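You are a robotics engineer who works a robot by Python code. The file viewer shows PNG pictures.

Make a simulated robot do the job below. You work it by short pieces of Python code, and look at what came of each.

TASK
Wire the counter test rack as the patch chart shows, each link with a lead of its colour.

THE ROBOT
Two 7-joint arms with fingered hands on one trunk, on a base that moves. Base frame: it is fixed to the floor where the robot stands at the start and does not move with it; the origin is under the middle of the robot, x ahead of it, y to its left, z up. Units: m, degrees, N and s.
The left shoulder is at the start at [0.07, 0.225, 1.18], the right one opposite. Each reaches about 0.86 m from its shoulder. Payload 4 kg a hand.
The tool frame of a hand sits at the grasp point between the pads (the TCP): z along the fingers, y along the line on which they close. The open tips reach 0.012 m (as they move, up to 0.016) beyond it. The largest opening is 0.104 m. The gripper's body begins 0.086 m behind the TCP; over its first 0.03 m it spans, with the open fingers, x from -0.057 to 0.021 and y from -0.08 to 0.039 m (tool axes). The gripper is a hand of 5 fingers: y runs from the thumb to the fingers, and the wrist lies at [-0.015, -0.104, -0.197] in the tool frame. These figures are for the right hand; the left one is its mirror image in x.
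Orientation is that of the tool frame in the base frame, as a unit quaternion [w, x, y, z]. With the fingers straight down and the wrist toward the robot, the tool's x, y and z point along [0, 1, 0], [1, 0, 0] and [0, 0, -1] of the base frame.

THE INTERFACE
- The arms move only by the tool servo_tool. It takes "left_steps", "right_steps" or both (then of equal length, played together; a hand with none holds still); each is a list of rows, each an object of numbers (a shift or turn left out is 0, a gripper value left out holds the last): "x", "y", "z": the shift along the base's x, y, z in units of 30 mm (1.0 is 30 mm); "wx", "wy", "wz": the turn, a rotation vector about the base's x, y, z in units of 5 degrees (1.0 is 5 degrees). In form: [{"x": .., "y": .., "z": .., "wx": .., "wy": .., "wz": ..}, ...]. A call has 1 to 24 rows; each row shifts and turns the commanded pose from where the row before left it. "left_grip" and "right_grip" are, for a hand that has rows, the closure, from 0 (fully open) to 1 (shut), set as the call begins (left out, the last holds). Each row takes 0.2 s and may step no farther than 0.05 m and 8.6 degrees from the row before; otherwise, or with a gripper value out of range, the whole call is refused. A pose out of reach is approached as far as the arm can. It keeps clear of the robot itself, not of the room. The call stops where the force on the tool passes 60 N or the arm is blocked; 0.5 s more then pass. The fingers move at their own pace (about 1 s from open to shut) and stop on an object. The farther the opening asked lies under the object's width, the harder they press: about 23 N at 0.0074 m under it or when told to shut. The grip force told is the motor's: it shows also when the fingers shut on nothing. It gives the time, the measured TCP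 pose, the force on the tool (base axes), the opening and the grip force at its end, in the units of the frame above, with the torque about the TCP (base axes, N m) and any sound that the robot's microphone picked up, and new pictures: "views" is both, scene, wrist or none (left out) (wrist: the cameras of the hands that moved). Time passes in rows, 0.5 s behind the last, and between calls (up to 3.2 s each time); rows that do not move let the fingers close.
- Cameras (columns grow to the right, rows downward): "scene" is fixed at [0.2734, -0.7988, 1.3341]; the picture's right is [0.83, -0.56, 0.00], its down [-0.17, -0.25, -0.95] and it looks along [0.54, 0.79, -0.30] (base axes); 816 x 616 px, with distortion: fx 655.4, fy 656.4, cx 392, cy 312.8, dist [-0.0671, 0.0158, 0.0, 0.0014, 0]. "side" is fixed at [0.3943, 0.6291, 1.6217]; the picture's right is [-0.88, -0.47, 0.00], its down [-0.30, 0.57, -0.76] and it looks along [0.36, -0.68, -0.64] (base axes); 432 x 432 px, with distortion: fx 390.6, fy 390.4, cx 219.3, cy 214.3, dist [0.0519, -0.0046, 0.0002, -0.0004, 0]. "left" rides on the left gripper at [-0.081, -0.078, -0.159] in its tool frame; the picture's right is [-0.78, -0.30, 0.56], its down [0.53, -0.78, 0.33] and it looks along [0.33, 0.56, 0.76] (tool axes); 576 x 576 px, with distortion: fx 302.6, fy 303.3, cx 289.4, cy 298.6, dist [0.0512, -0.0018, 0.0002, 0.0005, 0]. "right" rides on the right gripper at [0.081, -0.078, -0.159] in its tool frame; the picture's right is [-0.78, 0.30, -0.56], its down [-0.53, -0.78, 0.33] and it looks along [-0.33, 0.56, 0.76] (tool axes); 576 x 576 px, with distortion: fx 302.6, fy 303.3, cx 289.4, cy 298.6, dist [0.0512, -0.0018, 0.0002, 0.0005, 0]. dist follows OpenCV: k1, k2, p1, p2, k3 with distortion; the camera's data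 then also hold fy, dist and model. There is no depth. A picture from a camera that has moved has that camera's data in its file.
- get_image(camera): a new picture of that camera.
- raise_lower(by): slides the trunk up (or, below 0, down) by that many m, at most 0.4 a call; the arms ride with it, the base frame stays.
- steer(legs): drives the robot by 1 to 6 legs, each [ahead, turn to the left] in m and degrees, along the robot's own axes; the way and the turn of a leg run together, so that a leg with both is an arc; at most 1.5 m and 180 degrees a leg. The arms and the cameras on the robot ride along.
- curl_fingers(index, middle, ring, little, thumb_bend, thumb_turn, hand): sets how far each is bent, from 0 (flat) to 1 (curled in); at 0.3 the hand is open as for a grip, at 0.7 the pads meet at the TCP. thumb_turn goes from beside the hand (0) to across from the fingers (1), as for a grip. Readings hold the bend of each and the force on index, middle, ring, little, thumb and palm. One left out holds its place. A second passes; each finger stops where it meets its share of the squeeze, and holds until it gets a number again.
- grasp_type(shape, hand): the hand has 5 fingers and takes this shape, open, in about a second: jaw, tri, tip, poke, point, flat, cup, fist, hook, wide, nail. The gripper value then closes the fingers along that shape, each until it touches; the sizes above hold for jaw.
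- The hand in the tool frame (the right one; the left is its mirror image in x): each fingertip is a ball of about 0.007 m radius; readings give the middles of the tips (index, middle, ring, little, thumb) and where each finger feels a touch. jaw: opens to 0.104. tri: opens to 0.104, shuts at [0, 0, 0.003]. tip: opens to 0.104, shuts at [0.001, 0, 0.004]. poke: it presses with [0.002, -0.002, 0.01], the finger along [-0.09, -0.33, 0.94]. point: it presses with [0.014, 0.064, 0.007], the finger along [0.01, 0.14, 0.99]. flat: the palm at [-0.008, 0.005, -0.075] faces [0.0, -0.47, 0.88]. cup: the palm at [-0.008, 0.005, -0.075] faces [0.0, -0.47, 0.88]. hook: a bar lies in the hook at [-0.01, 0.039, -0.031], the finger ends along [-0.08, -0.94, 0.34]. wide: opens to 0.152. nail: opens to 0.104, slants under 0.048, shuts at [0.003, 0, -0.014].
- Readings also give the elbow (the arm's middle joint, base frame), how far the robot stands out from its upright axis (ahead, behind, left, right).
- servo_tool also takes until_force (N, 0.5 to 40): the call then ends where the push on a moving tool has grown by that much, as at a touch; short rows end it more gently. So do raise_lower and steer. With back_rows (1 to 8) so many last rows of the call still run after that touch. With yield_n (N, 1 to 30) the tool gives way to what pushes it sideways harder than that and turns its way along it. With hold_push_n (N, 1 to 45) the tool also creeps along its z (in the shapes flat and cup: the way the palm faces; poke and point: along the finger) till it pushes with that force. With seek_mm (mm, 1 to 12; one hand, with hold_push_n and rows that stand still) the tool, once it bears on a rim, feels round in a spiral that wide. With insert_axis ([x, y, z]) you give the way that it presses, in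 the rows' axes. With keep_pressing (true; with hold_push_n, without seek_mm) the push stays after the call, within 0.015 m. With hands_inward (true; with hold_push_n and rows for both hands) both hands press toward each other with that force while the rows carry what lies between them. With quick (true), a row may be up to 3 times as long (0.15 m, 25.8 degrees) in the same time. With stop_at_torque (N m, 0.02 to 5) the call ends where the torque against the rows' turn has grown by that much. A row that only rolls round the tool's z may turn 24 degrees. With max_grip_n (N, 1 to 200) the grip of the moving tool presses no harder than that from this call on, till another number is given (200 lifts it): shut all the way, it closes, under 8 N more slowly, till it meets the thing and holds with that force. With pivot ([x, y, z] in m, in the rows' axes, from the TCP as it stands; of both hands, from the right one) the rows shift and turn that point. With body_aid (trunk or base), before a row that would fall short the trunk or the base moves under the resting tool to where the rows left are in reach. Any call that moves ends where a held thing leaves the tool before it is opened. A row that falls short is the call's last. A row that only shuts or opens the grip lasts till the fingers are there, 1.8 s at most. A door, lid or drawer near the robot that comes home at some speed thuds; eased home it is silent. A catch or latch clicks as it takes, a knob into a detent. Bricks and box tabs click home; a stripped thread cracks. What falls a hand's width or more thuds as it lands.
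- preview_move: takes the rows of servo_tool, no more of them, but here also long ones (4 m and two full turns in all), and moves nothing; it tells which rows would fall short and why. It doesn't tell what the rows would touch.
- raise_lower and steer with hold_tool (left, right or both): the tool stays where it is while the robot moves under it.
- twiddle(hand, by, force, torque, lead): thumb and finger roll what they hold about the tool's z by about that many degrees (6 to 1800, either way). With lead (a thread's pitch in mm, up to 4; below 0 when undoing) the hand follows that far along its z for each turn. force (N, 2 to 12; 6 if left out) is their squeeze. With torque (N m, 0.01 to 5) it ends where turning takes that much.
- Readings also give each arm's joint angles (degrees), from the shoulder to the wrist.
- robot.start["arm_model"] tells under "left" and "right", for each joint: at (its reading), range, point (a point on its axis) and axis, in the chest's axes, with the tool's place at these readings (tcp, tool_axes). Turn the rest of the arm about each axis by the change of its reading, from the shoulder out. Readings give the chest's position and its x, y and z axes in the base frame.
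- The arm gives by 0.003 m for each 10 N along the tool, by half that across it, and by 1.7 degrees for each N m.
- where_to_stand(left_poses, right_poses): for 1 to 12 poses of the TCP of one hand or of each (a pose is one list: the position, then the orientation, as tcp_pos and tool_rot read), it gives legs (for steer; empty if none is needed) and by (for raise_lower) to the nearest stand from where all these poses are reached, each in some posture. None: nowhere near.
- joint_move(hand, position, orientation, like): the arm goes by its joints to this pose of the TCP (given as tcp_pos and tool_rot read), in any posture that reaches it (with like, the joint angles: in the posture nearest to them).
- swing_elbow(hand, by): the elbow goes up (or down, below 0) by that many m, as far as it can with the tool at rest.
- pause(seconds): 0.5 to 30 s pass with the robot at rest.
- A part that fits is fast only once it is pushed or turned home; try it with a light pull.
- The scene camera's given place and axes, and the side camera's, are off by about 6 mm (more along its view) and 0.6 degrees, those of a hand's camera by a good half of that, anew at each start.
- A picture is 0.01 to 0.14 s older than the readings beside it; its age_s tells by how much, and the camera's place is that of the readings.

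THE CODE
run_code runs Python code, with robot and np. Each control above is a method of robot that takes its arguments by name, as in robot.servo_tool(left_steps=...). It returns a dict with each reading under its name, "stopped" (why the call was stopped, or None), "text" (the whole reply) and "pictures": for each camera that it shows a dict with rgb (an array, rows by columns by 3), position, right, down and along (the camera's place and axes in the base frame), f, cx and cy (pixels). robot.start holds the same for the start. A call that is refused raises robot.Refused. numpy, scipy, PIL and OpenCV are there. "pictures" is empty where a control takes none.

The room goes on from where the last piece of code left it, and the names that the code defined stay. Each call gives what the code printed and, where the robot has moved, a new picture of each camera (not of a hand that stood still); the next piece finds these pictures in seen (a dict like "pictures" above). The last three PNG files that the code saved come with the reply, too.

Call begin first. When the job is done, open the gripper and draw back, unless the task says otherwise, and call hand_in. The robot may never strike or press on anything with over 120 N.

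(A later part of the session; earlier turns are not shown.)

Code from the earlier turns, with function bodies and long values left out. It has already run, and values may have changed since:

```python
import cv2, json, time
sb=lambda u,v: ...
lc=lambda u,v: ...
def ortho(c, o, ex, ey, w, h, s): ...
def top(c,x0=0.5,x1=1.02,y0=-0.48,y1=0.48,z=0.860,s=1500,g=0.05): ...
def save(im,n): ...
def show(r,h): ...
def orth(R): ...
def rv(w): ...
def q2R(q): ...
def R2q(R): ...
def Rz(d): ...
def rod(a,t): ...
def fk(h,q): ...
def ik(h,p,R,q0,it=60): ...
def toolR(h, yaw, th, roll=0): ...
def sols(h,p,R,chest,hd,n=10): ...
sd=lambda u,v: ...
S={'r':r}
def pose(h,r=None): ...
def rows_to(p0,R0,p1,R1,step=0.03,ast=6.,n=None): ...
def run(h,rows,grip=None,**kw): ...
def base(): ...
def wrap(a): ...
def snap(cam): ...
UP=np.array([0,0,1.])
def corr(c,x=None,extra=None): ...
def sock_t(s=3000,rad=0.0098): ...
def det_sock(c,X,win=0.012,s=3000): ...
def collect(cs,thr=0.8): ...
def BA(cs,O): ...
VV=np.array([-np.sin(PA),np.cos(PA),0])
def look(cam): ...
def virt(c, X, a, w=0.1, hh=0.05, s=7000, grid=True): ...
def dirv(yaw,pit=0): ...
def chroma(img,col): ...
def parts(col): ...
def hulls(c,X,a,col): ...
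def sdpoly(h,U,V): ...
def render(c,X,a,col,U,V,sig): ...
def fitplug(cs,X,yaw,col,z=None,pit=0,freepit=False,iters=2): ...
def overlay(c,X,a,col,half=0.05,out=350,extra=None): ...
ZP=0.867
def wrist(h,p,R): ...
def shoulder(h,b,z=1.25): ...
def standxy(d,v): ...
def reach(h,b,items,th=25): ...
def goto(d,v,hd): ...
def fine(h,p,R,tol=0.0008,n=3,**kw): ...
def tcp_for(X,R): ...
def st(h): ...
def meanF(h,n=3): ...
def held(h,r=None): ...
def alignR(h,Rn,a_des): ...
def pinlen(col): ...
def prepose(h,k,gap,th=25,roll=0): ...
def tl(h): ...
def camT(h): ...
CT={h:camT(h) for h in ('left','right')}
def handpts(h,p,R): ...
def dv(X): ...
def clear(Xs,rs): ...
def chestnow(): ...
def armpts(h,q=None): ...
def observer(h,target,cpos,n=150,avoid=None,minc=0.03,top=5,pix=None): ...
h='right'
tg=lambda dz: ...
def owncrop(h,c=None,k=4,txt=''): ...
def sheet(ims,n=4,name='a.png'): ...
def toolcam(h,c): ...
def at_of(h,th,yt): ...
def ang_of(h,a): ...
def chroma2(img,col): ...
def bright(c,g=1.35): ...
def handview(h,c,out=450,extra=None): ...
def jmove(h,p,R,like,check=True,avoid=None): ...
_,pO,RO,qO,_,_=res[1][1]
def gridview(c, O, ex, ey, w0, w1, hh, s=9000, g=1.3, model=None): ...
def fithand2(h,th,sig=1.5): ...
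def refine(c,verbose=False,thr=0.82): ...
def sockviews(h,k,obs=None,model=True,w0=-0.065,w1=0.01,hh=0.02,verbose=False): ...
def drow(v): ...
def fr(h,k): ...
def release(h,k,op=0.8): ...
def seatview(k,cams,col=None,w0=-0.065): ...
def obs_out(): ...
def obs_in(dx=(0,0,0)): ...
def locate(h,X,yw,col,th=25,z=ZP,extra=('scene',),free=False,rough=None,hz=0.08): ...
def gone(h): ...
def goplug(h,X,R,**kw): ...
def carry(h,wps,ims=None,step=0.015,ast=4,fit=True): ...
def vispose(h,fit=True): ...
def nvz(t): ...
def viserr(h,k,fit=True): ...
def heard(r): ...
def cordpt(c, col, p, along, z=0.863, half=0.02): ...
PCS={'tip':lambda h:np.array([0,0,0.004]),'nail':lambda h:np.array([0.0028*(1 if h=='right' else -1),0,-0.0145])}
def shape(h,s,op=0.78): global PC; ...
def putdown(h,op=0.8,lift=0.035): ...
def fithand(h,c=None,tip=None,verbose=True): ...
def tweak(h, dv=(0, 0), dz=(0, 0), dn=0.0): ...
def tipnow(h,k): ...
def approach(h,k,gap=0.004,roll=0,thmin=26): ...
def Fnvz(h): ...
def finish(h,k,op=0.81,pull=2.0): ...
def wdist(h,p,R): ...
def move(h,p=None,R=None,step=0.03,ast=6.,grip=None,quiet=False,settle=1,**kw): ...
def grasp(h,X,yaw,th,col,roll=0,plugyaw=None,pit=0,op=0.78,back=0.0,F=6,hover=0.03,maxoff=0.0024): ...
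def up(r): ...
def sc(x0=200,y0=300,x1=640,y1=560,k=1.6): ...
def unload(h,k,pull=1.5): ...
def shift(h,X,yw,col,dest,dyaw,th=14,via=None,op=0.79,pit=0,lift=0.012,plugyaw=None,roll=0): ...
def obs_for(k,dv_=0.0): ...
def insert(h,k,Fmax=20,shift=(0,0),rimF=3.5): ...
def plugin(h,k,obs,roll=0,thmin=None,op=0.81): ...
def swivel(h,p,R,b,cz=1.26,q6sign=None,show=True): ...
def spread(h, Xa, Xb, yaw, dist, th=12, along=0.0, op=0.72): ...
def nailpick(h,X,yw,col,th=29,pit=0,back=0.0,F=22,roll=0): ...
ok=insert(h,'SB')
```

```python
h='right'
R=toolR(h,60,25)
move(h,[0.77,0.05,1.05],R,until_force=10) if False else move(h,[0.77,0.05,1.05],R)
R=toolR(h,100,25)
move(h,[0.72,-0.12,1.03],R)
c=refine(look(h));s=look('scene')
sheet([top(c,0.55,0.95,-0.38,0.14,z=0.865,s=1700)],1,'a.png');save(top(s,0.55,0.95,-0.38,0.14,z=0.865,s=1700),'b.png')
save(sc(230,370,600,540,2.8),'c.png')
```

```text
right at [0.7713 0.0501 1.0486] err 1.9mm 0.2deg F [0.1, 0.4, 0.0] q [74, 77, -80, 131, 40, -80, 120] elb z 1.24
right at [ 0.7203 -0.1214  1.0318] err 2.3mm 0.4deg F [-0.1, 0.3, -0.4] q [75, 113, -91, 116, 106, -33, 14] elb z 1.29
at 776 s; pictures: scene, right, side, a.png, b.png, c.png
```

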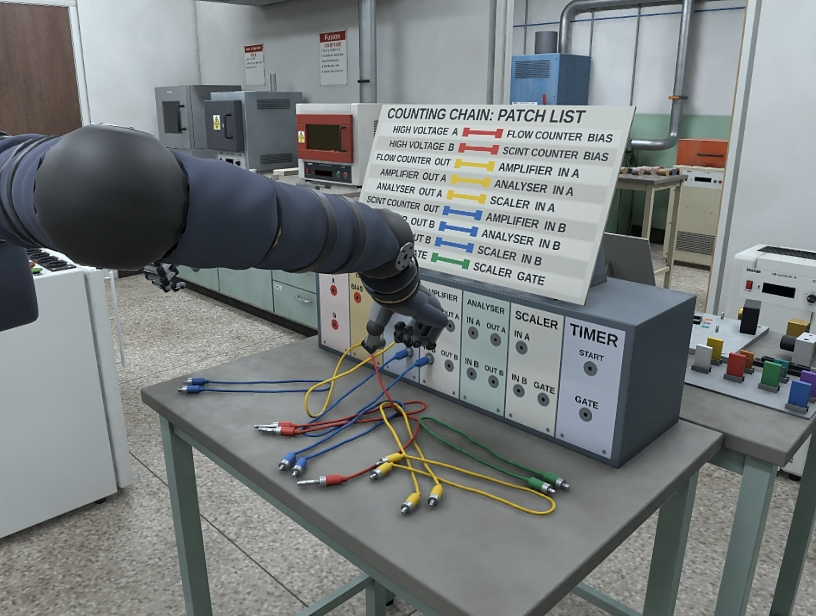

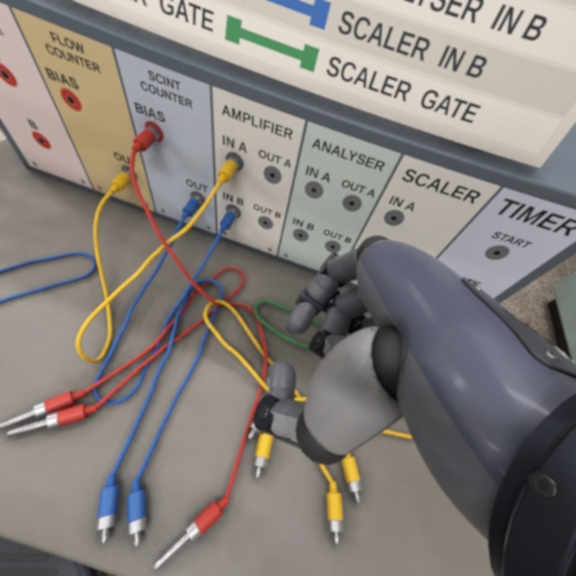

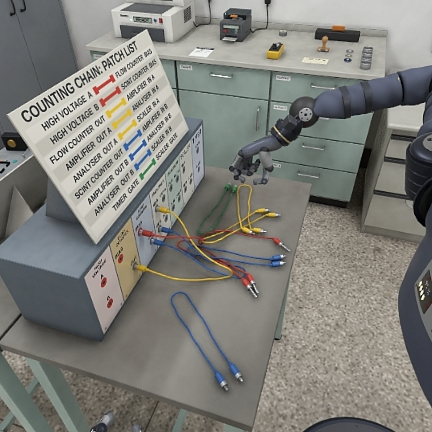

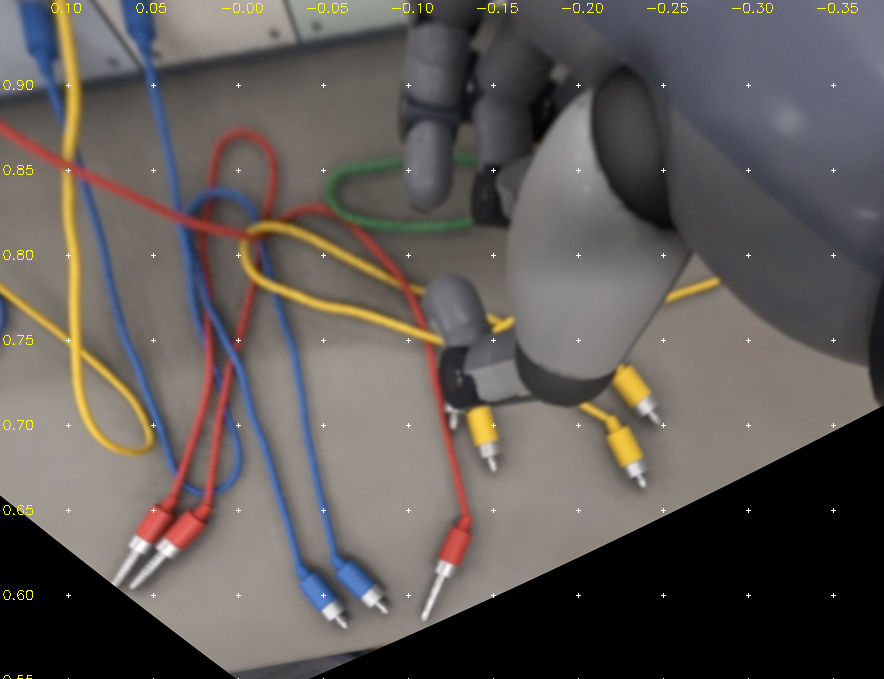

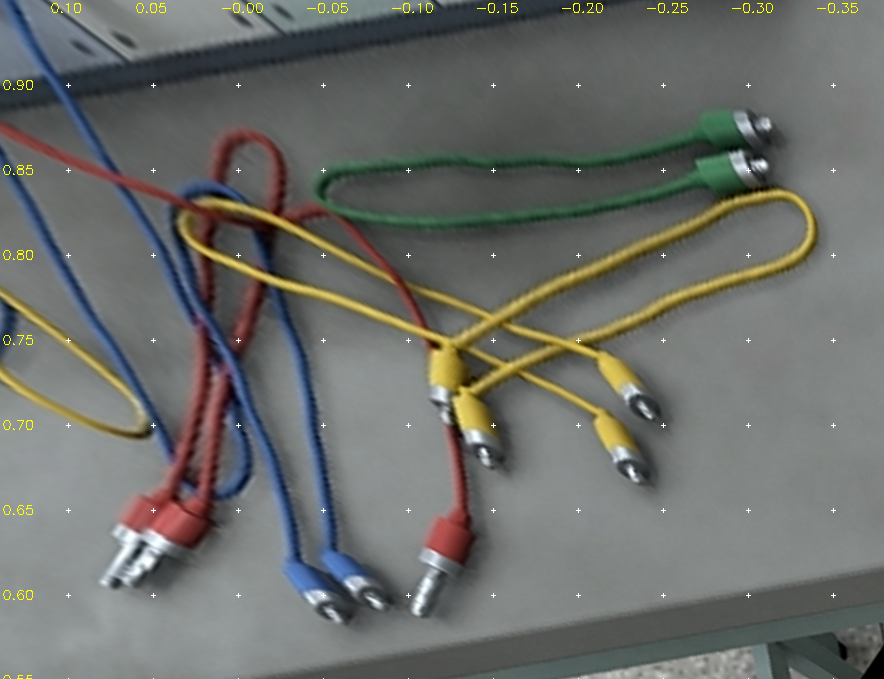

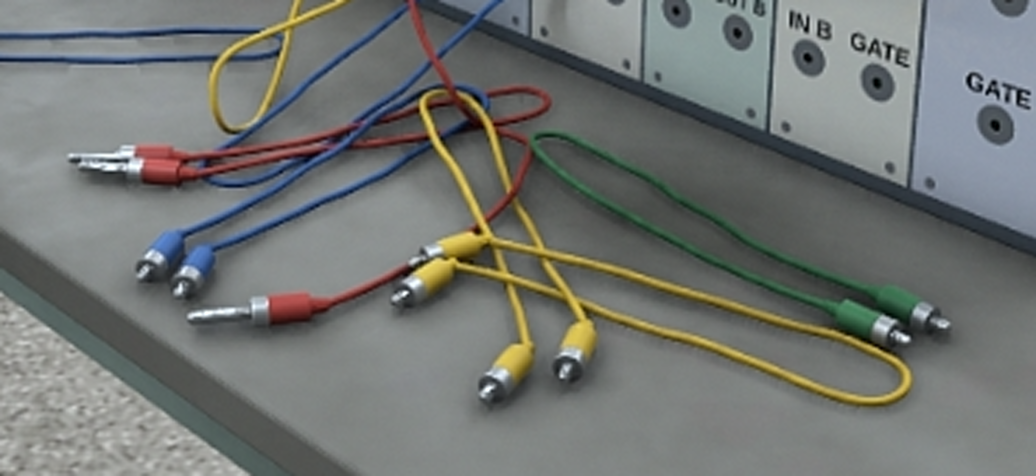

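```python
R=toolR(h,100,25)
move(h,[0.735,-0.19,0.965],R)
c=refine(look(h))
save(cv2.resize(np.ascontiguousarray(bright(c,1.15)['rgb'][150:560,40:450]),None,fx=2.5,fy=2.5,interpolation=cv2.INTER_CUBIC),'a.png')
save(sc(350,385,470,490,8),'c.png')
```

```text
right at [ 0.7337 -0.1883  0.9623] err 3.4mm 0.5deg F [0.0, 0.1, -1.0] q [83, 109, -108, 101, 124, -30, -15] elb z 1.26
at 777 s; pictures: scene, right, side, a.png, c.png
```

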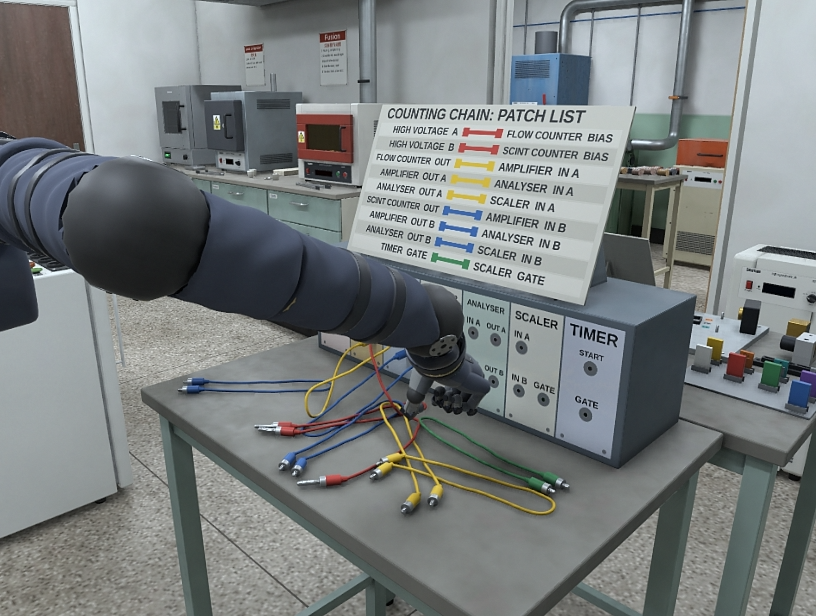

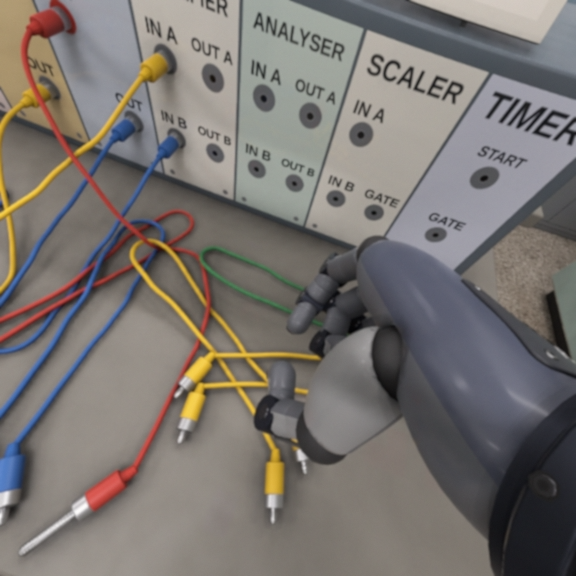

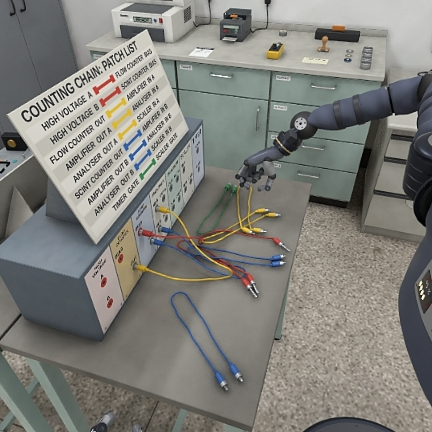

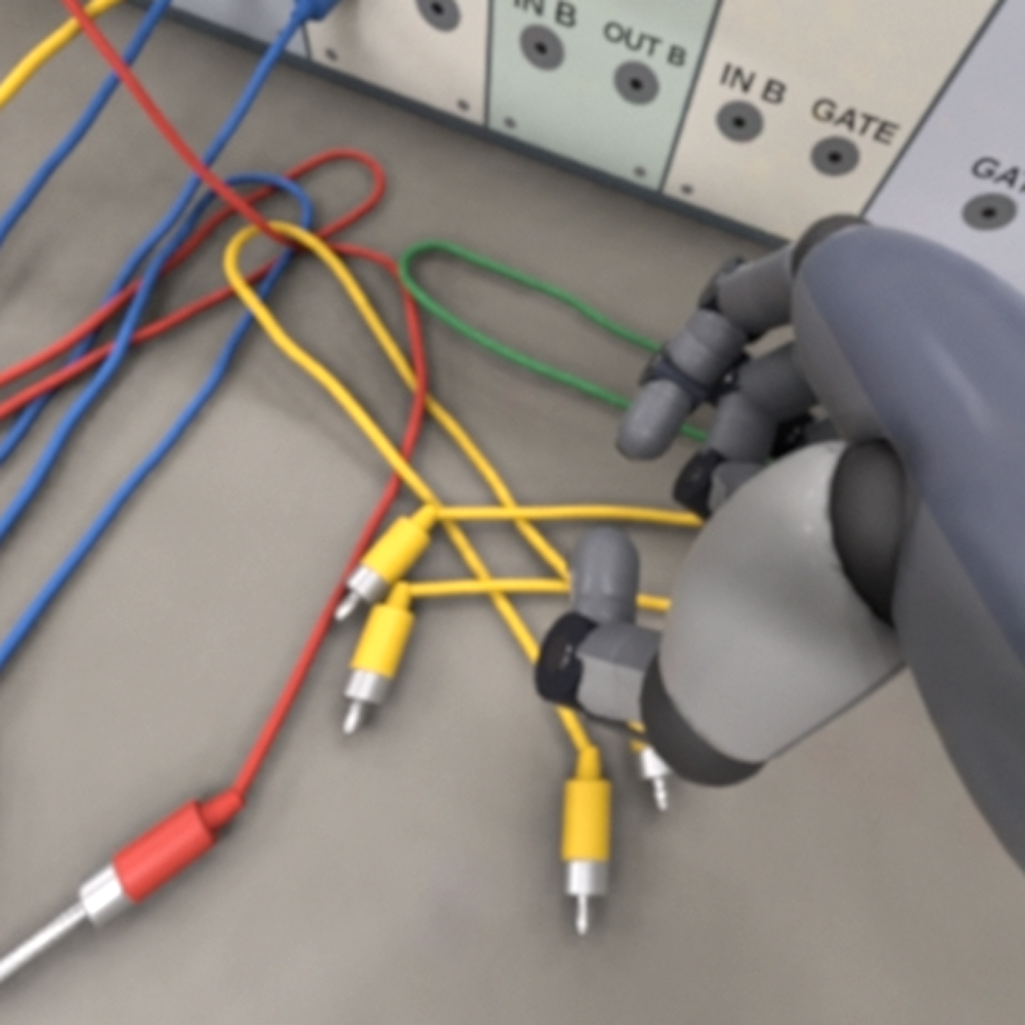

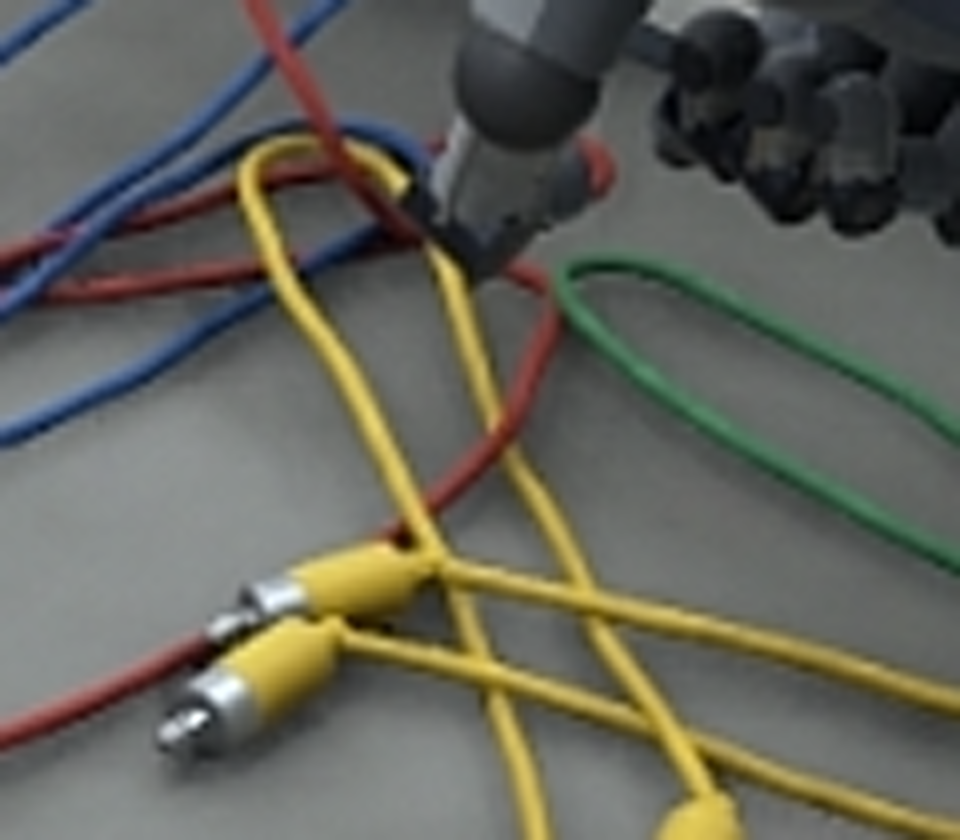

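```python
s=look('scene');P={};ims=[]
for n,X,yw,col in (('Y1a',[0.733,-0.122,ZP],178,'yellow'),('Y1b',[0.703,-0.142,ZP],-160,'yellow'),('Y2n',[0.69,-0.225,ZP],-148,'yellow'),('Y2f',[0.724,-0.23,ZP],-140,'yellow'),('R2a',[0.63,-0.127,ZP],158,'red')):
    cs=[c,s] if n!='Y2f' else [s]
    X2,y2,p2,e=fitplug(cs,np.array(X),yw,col,z=ZP);P[n]=(X2,y2);print(n,X2,round(y2,1),round(e,2),np.round(dv(X2),3).ravel())
    ims+=[overlay(cc,X2,dirv(y2),col,half=0.05,out=250) for cc in (c,s)]
sheet(ims,4)
print(PCS['nail']('left'),PCS['tip']('left'),PCS['nail']('right'),PCS['tip']('right'),CT['left'][0],CT['right'][0],pO,RO)
```

```text
Y1a [ 0.7252 -0.1282  0.8666] 173.4 0.4 [ 0.208 -0.079]
Y1b [ 0.6995 -0.1425  0.8672] -159.4 0.29 [ 0.236 -0.089]
Y2n [ 0.6878 -0.2257  0.867 ] -147.9 0.18 [ 0.262 -0.168]
Y2f [ 0.7248 -0.2287  0.867 ] -135.2 0.24 [ 0.226 -0.178]
R2a [ 0.6296 -0.127   0.8669] 158.3 0.16 [ 0.302 -0.061]
[-0.0028  0.     -0.0145] [0.    0.    0.004] [ 0.0028  0.     -0.0145] [0.    0.    0.004] [-0.0775 -0.0775 -0.1552] [ 0.0778 -0.0753 -0.1552] [0.7248 0.2133 0.9521] [[-0.4999 -0.7657  0.4048]
 [-0.3116 -0.2771 -0.9089]
 [ 0.8081 -0.5805 -0.1   ]]
at 777 s; pictures: a.png
```

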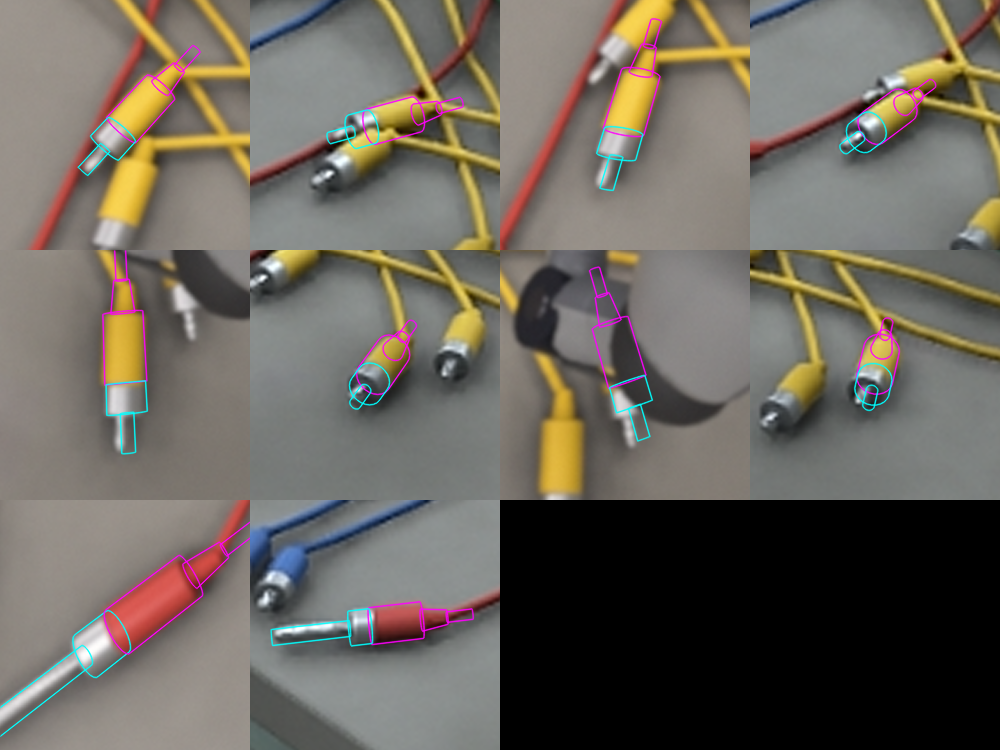

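```python
b=base()
for X,yw,th in (([0.70,-0.14,0.87],35,14),([0.652,-0.183,0.87],0,14),([0.652,-0.183,0.89],0,29),([0.69,-0.225,0.89],32,29)):
    print(X,yw,th,'wd %.3f'%wdist(h,np.array(X),toolR(h,yw,th)));swivel(h,np.array(X),toolR(h,yw,th),b,q6sign=-1)
move(h,[0.70,-0.15,0.96],toolR(h,35,14))
```

```text
[0.7, -0.14, 0.87] 35 14 wd 0.332
      elb 1.14 [-34, 66, 4, 124, 15, -80, 121]
      elb 1.24 [33, 89, -77, 124, 21, -73, 145]
      elb 1.24 [55, 89, -99, 124, 21, -72, 146]
      elb 1.25 [98, 88, -143, 124, 21, -72, 148]
      elb 1.25 [100, 88, -145, 124, 21, -72, 148]
      elb 1.35 [-57, 125, -8, 124, 22, -58, -176]
[0.652, -0.183, 0.87] 0 14 wd 0.330
      elb 1.00 [-23, 32, 15, 125, -5, -108, 112]
      elb 1.18 [-26, 77, -10, 125, 30, -97, 160]
      elb 1.23 [27, 87, -70, 125, 36, -91, 170]
      elb 1.24 [71, 87, -115, 125, 38, -89, 172]
      elb 1.25 [99, 85, -145, 125, 39, -87, 175]
      elb 1.35 [-59, 128, -6, 125, 48, -63, -159]
[0.652, -0.183, 0.89] 0 29 wd 0.297
      elb 0.95 [-20, 3, 29, 132, -24, -87, 94]
      elb 1.24 [-19, 88, -30, 132, 20, -92, -175]
      elb 1.24 [23, 89, -73, 132, 20, -91, -173]
      elb 1.24 [88, 89, -139, 132, 21, -91, -172]
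      elb 1.25 [94, 89, -145, 132, 21, -91, -172]
[0.69, -0.225, 0.89] 32 29 wd 0.339
      elb 1.07 [-48, 36, 36, 123, 13, -58, 97]
      elb 1.21 [105, 119, -142, 123, 6, -52, 136]
      elb 1.28 [70, 106, -121, 123, 0, -51, 160]
      elb 1.31 [29, 104, -88, 123, -3, -51, 174]
      elb 1.32 [12, 104, -74, 123, -5, -52, -180]
      elb 1.35 [-20, 109, -50, 123, -8, -53, -166]
right at [ 0.7018 -0.1501  0.9613] err 2.2mm 0.2deg F [0.7, -0.2, 0.0] q [80, 100, -107, 133, 32, -78, 130] elb z 1.26
at 780 s; pictures: scene, right, side
```

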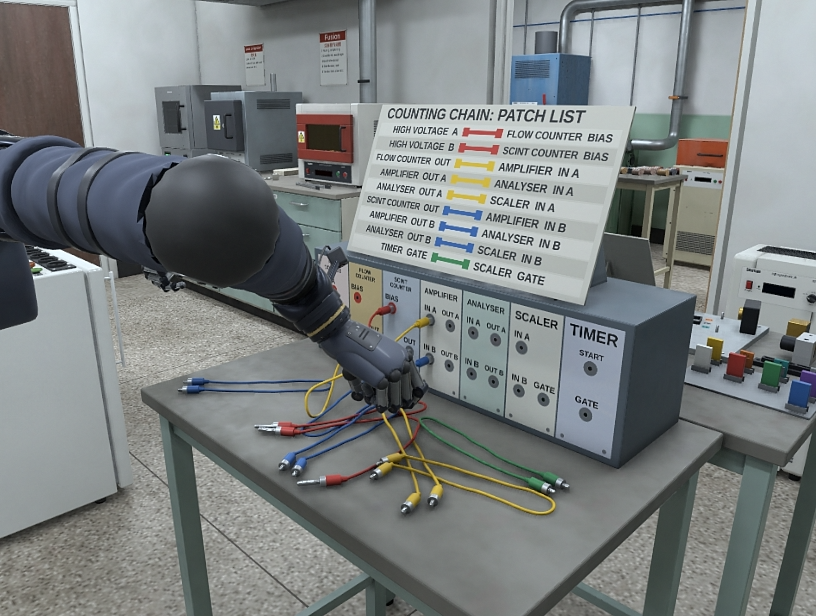

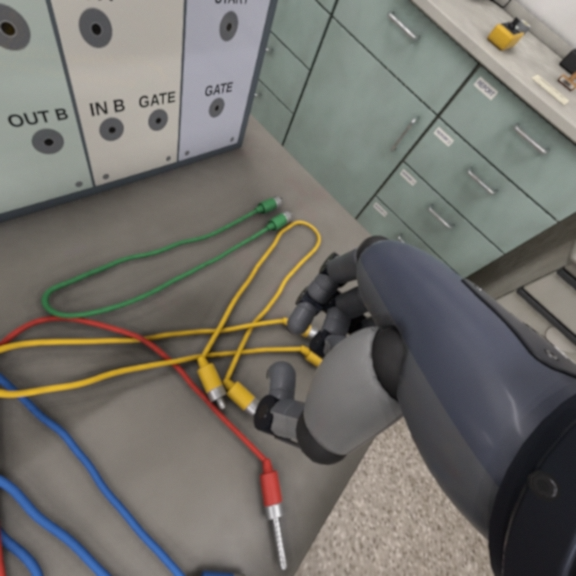

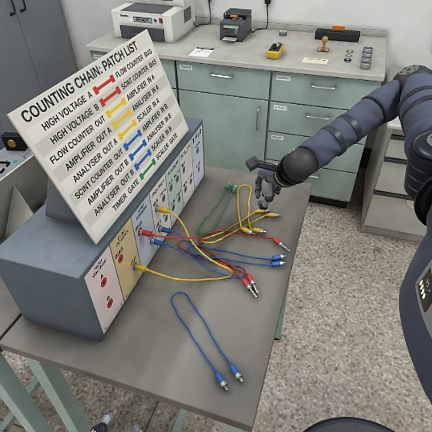

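```python
X,yw=P['Y1b'];Xg=X+dirv(yw)*0.003
res=shift(h,Xg,33,'yellow',[0.656,-0.182],25,th=14,op=0.80);print(res)
X2,y2,p2,ims=locate(h,np.r_[res[0][:2],ZP] if res else X,-157,'yellow',th=14,rough=30)
sheet(ims,2);save(sc(280,385,580,530,3.4),'c.png')
```

```text
pinch-aim mm [-0.8 -0.6  2.6]
t 791.0 gap 22.2 gF 0.1 ff [0.1, 0.1, 0.1, 0.1, 0.0] F [-0.43, -0.09, 3.53] tips [0.5, 18.3, 3.3] [0.4, -17.2, 2.6] touch ['--', '--']
t 792.9 gap 4.5 gF 6.4 ff [7.2, 0.0, 0.0, 0.0, 6.5] F [-0.81, 0.31, 5.27] tips [2.0, 7.5, 3.9] [0.5, -15.4, 3.8] touch [[2.5, 5.1, 5.8], [-1.3, -10.3, 4.0]]
th 14.0 off 3.3
STOPPED: stopped in row 2 (right hand): the held thing left the tool; the commanded pose is now the measured one
LOST
None
plug [ 0.6973 -0.1406  0.8676] yaw -148.7 pit 0.0 rms 0.26 d 0.237 v -0.086
at 795 s; pictures: scene, right, side, a.png, c.png
```

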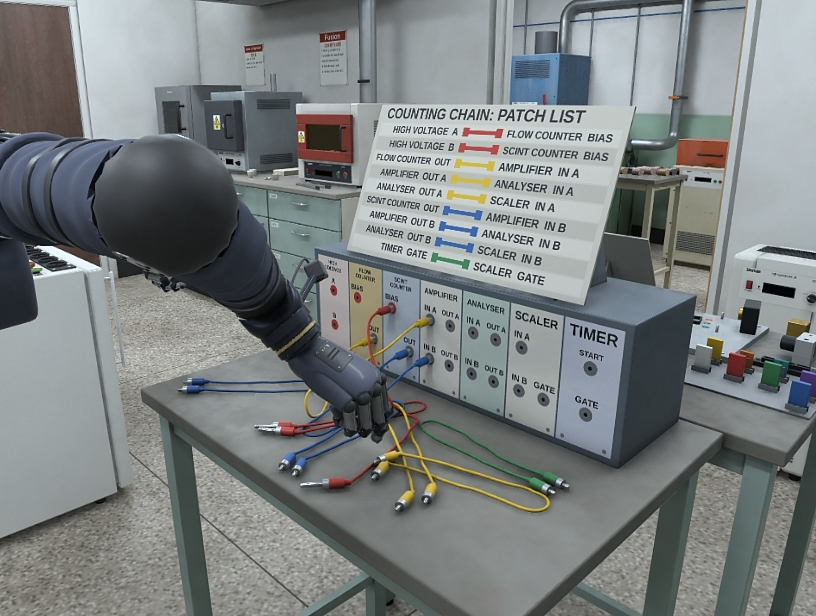

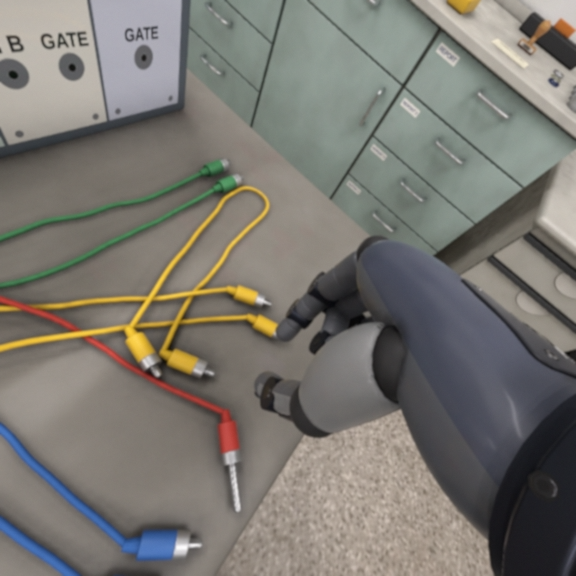

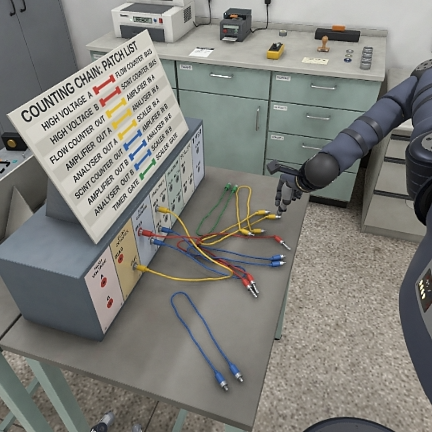

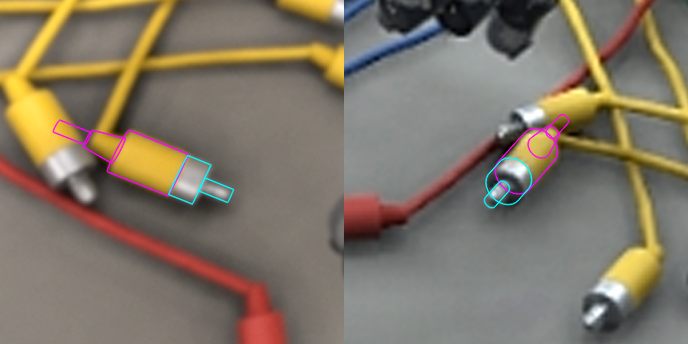

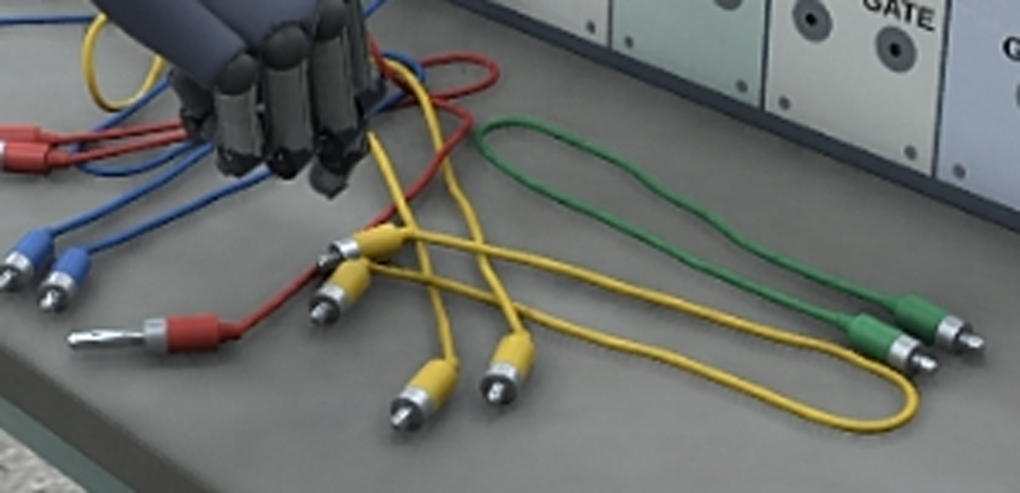

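```python
Xg=X2+dirv(y2)*0.005;Xg[2]=ZP
ok=nailpick(h,Xg,y2+180,'yellow',th=15);print(ok)
c=snap(h);sheet([owncrop(h,c)],1);save(sc(280,385,580,530,3.4),'c.png');print(S['r']['right_joint angles'])
```

```text
pinch-aim mm [-0.4  2.1  3.9]
t 805.3 gap 23.0 gF 0.1 ff [0.1, 0.0, 0.0, 0.1, 0.0] F [-0.87, -0.9, 4.11] tips [2.9, 17.2, -12.5] [2.2, -19.9, -15.0] touch ['--', '--']
too high, not closing
False
[65.1, 86.2, -112.9, 123.7, 19.1, -73.6, 153.0]
at 805 s; pictures: scene, right, side, a.png, c.png
```

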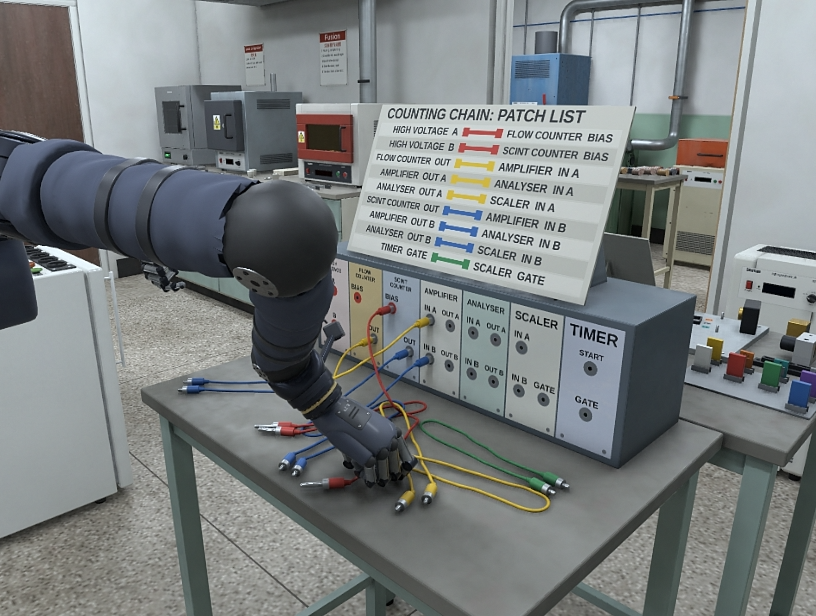

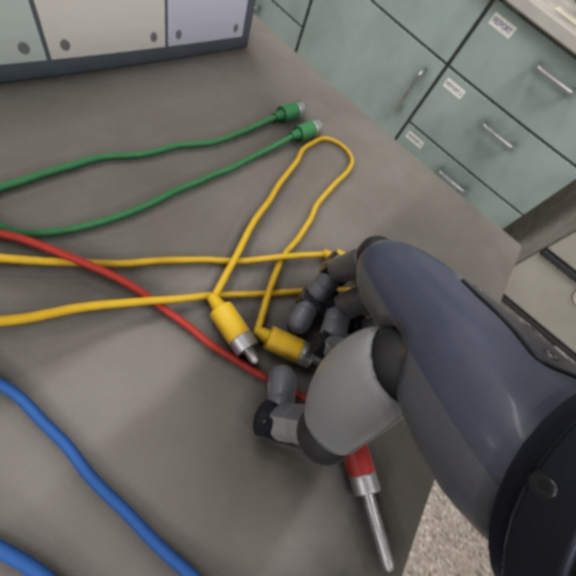

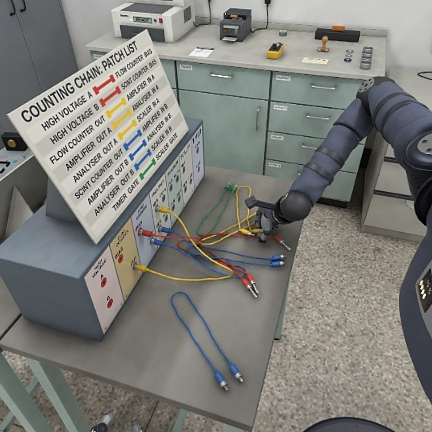

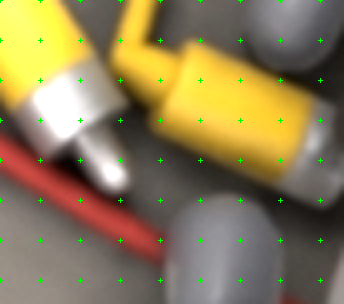

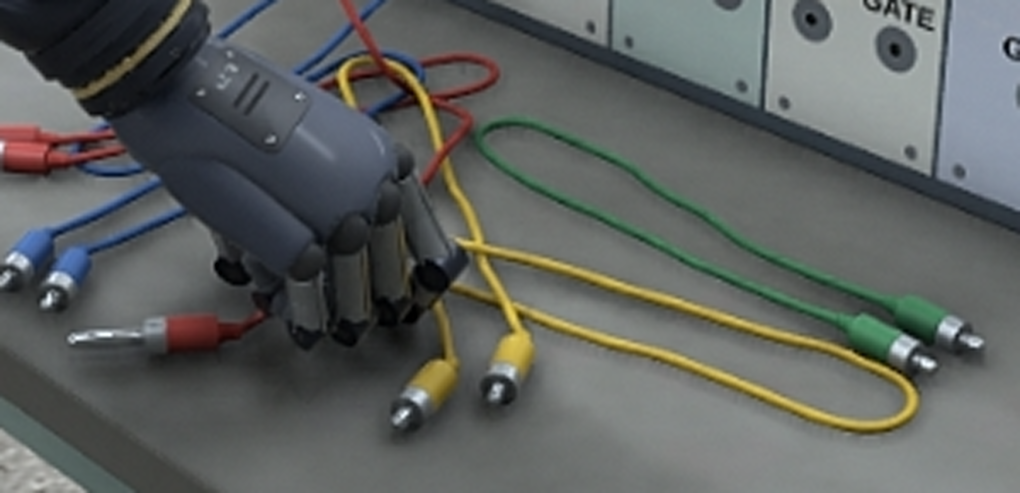

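```python
run(h,[drow(UP*0.004),{}]);p,R=pose(h)
Xg2=Xg+R[:,1]*0.002;Xg2[2]=ZP
ok=grasp(h,Xg2,y2+180,15,'yellow',op=0.825,hover=0.013,maxoff=0.0028);print(ok)
if ok:
    ok=carry(h,[(Xg2+UP*0.015,toolR(h,y2+180,15))],step=0.006,fit=False)
    if ok: run(h,[{}]*3,grip=1.0,max_grip_n=16);tl(h)
c=snap(h);sheet([owncrop(h,c)],1);save(sc(280,385,580,530,3.4),'c.png');print(S['r']['right_joint angles'])
```

```text
pinch-aim mm [ 0.5 -0.1  0. ]
t 811.5 gap 18.6 gF 0.0 ff [0.6, 0.0, 0.0, 0.1, 0.9] F [-0.3, -0.43, 4.71] tips [2.2, 16.8, -14.2] [2.5, -17.3, -15.3] touch [[-2.1, 14.6, -6.8], [-2.4, -18.7, -7.8]]
t 812.8 gap 9.7 gF 6.2 ff [5.7, 0.1, 0.0, 0.0, 6.0] F [-0.9, 0.92, 4.33] tips [4.1, 11.8, -13.8] [2.8, -13.0, -16.2] touch [[3.2, 6.2, -13.8], [2.4, -8.3, -14.7]]
th 15.0 off 0.5
True
   at [ 0.694 -0.147  0.881] F [ 0.9  0.7 -0.8] gF 3.1 gap 0.0087 q [65, 88, -111, 125, 20, -74, 151]
t 815.7 gap 7.8 gF 7.3 ff [7.0, 0.0, 0.0, 0.0, 6.9] F [0.14, 0.35, -0.26] tips [2.3, 9.9, -12.9] [1.4, -14.4, -14.8] touch [[2.6, 6.2, -14.1], [3.3, -8.0, -15.8]]
[65.0, 87.9, -110.9, 124.6, 20.0, -74.0, 150.8]
at 817 s; pictures: scene, right, side, a.png, c.png
```

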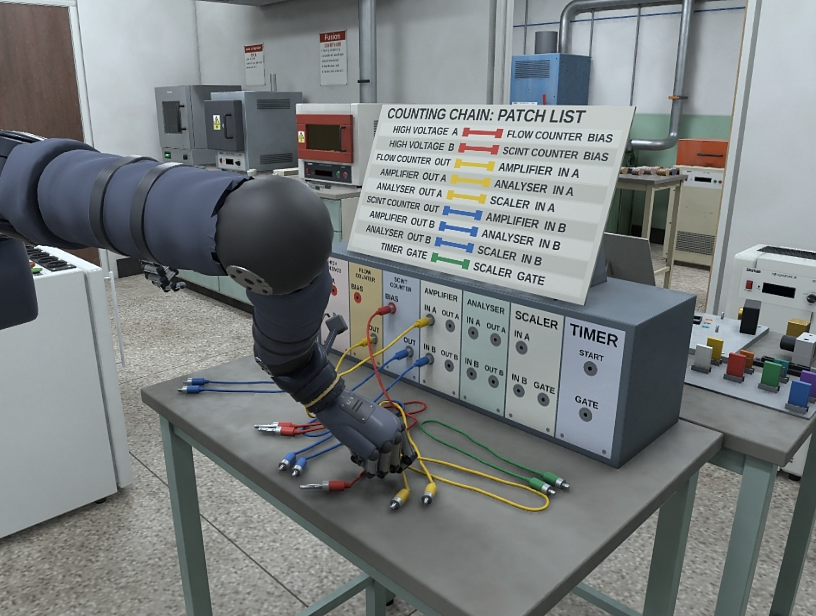

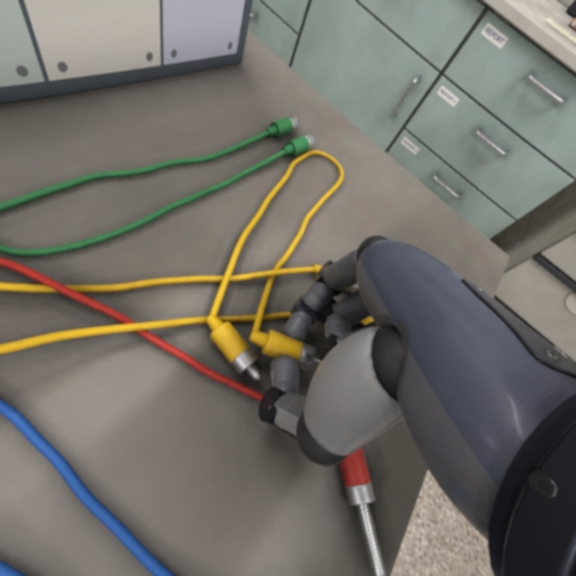

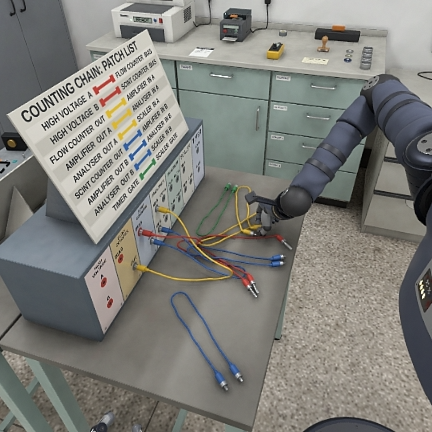

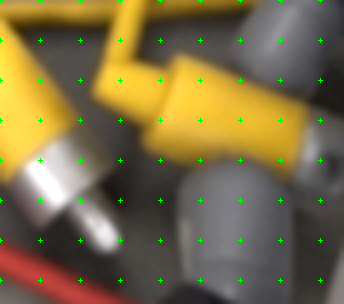

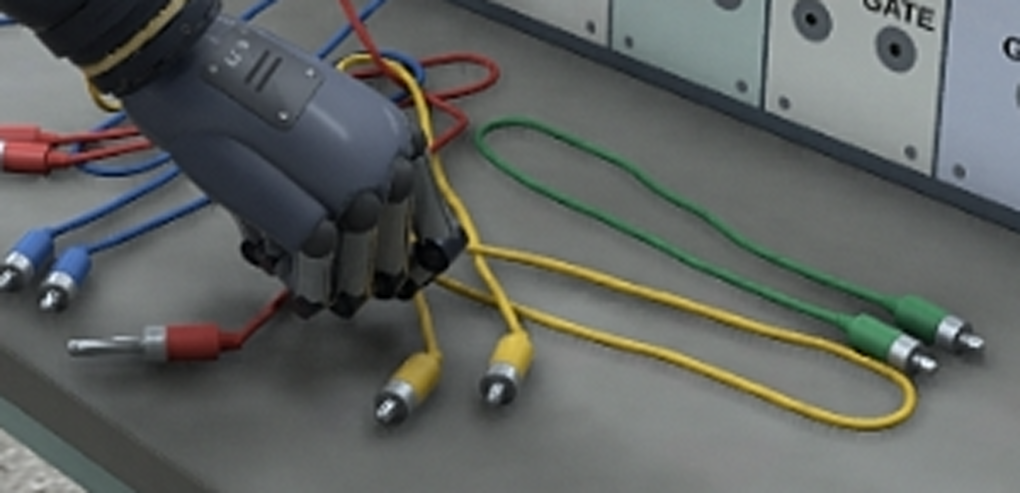

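```python
ims=[]
def stage(h,X,yw,th,ims,box=(260,230,640,560),k=1.35,step=0.015,roll=0):
    ok=carry(h,[(np.array(X),toolR(h,yw,th,roll))],fit=False,step=step)
    ims.append(sc(*box,k));return ok
for X,yw,th in (([0.70,-0.16,0.93],33,18),([0.72,-0.19,0.99],35,22),([0.74,-0.22,1.06],38,30),([0.75,-0.24,1.13],40,38)):
    if not stage(h,X,yw,th,ims): break
sheet(ims,2)
```

```text
at [ 0.701 -0.16   0.931] F [ 0.9 -0.2 -0.7] gF 7.2 gap 0.0078 q [68, 97, -106, 129, 23, -70, 143]
   at [ 0.72  -0.188  0.99 ] F [-0.2 -0.3 -0.6] gF 7.3 gap 0.008 q [70, 108, -97, 130, 31, -64, 130]
   at [ 0.739 -0.223  1.061] F [ 0.1 -0.6 -0.6] gF 7.8 gap 0.0085 q [72, 118, -88, 127, 42, -50, 117]
   at [ 0.752 -0.238  1.129] F [ 0.3 -0.3 -1.3] gF 7.1 gap 0.0085 q [74, 123, -81, 124, 55, -44, 107]
at 831 s; pictures: scene, right, side, a.png
```

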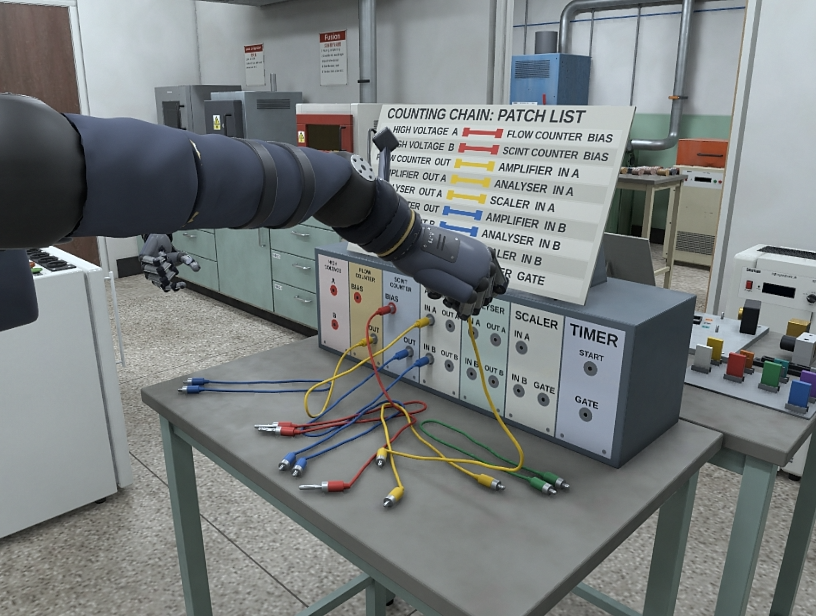

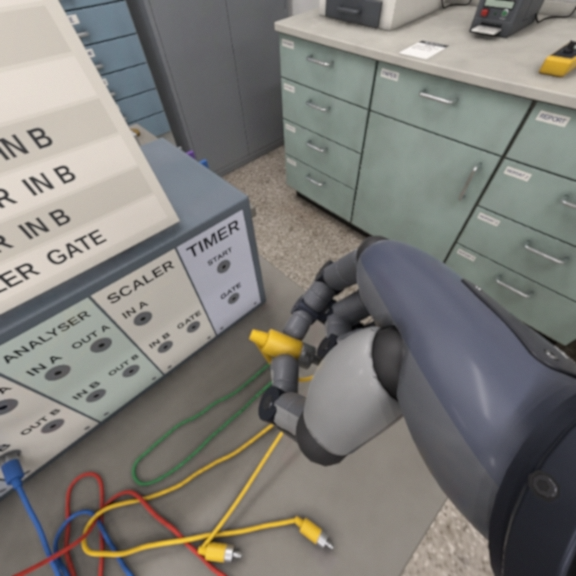

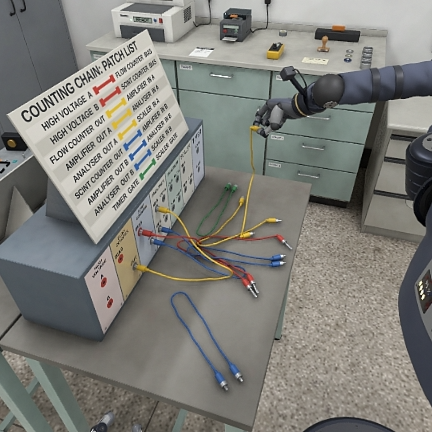

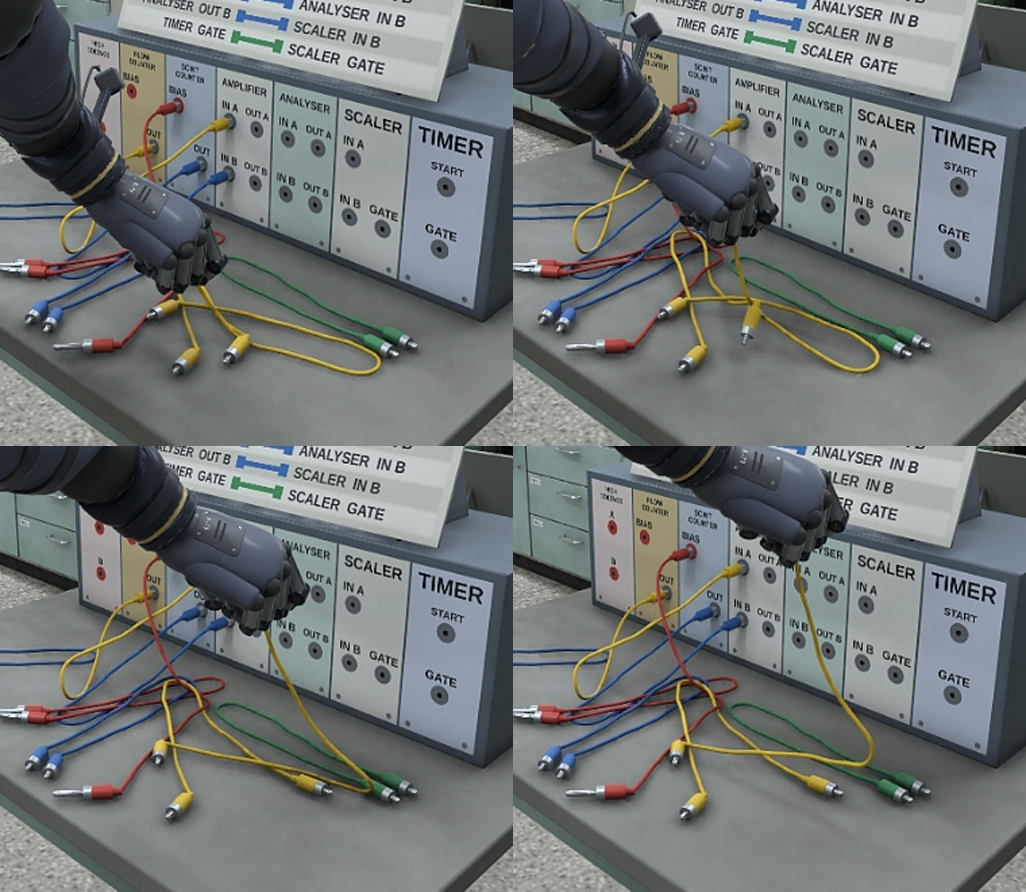

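```python
ims=[];B=(260,130,640,560)
stage(h,[0.74,-0.21,1.16],45,45,ims,B,0.9)
up(robot.raise_lower(by=0.15));print(held(h)[0],gone(h));ims.append(sc(*B,0.9))
for X,yw,th in (([0.735,-0.19,1.37],48,52),([0.735,-0.19,1.43],50,58),([0.735,-0.19,1.48],50,62)):
    if not stage(h,X,yw,th,ims,B,0.9): break
sheet(ims,3)
```

```text
at [ 0.741 -0.211  1.159] F [-0.3  0.8 -0.7] gF 7.3 gap 0.0085 q [76, 127, -80, 127, 61, -37, 103]
[ 0.7419 -0.2123  1.3083] None
   at [ 0.733 -0.19   1.372] F [-0.1  0.9  0.2] gF 6.5 gap 0.0084 q [77, 130, -71, 129, 73, -36, 99]
   at [ 0.736 -0.19   1.429] F [-0.6 -0.4  0.2] gF 6.9 gap 0.0084 q [78, 130, -64, 125, 86, -36, 90]
   at [ 0.735 -0.189  1.48 ] F [-0.4 -0.1 -0.1] gF 7.2 gap 0.0084 q [79, 128, -55, 121, 94, -41, 88]
at 844 s; pictures: scene, right, left, side, a.png
```

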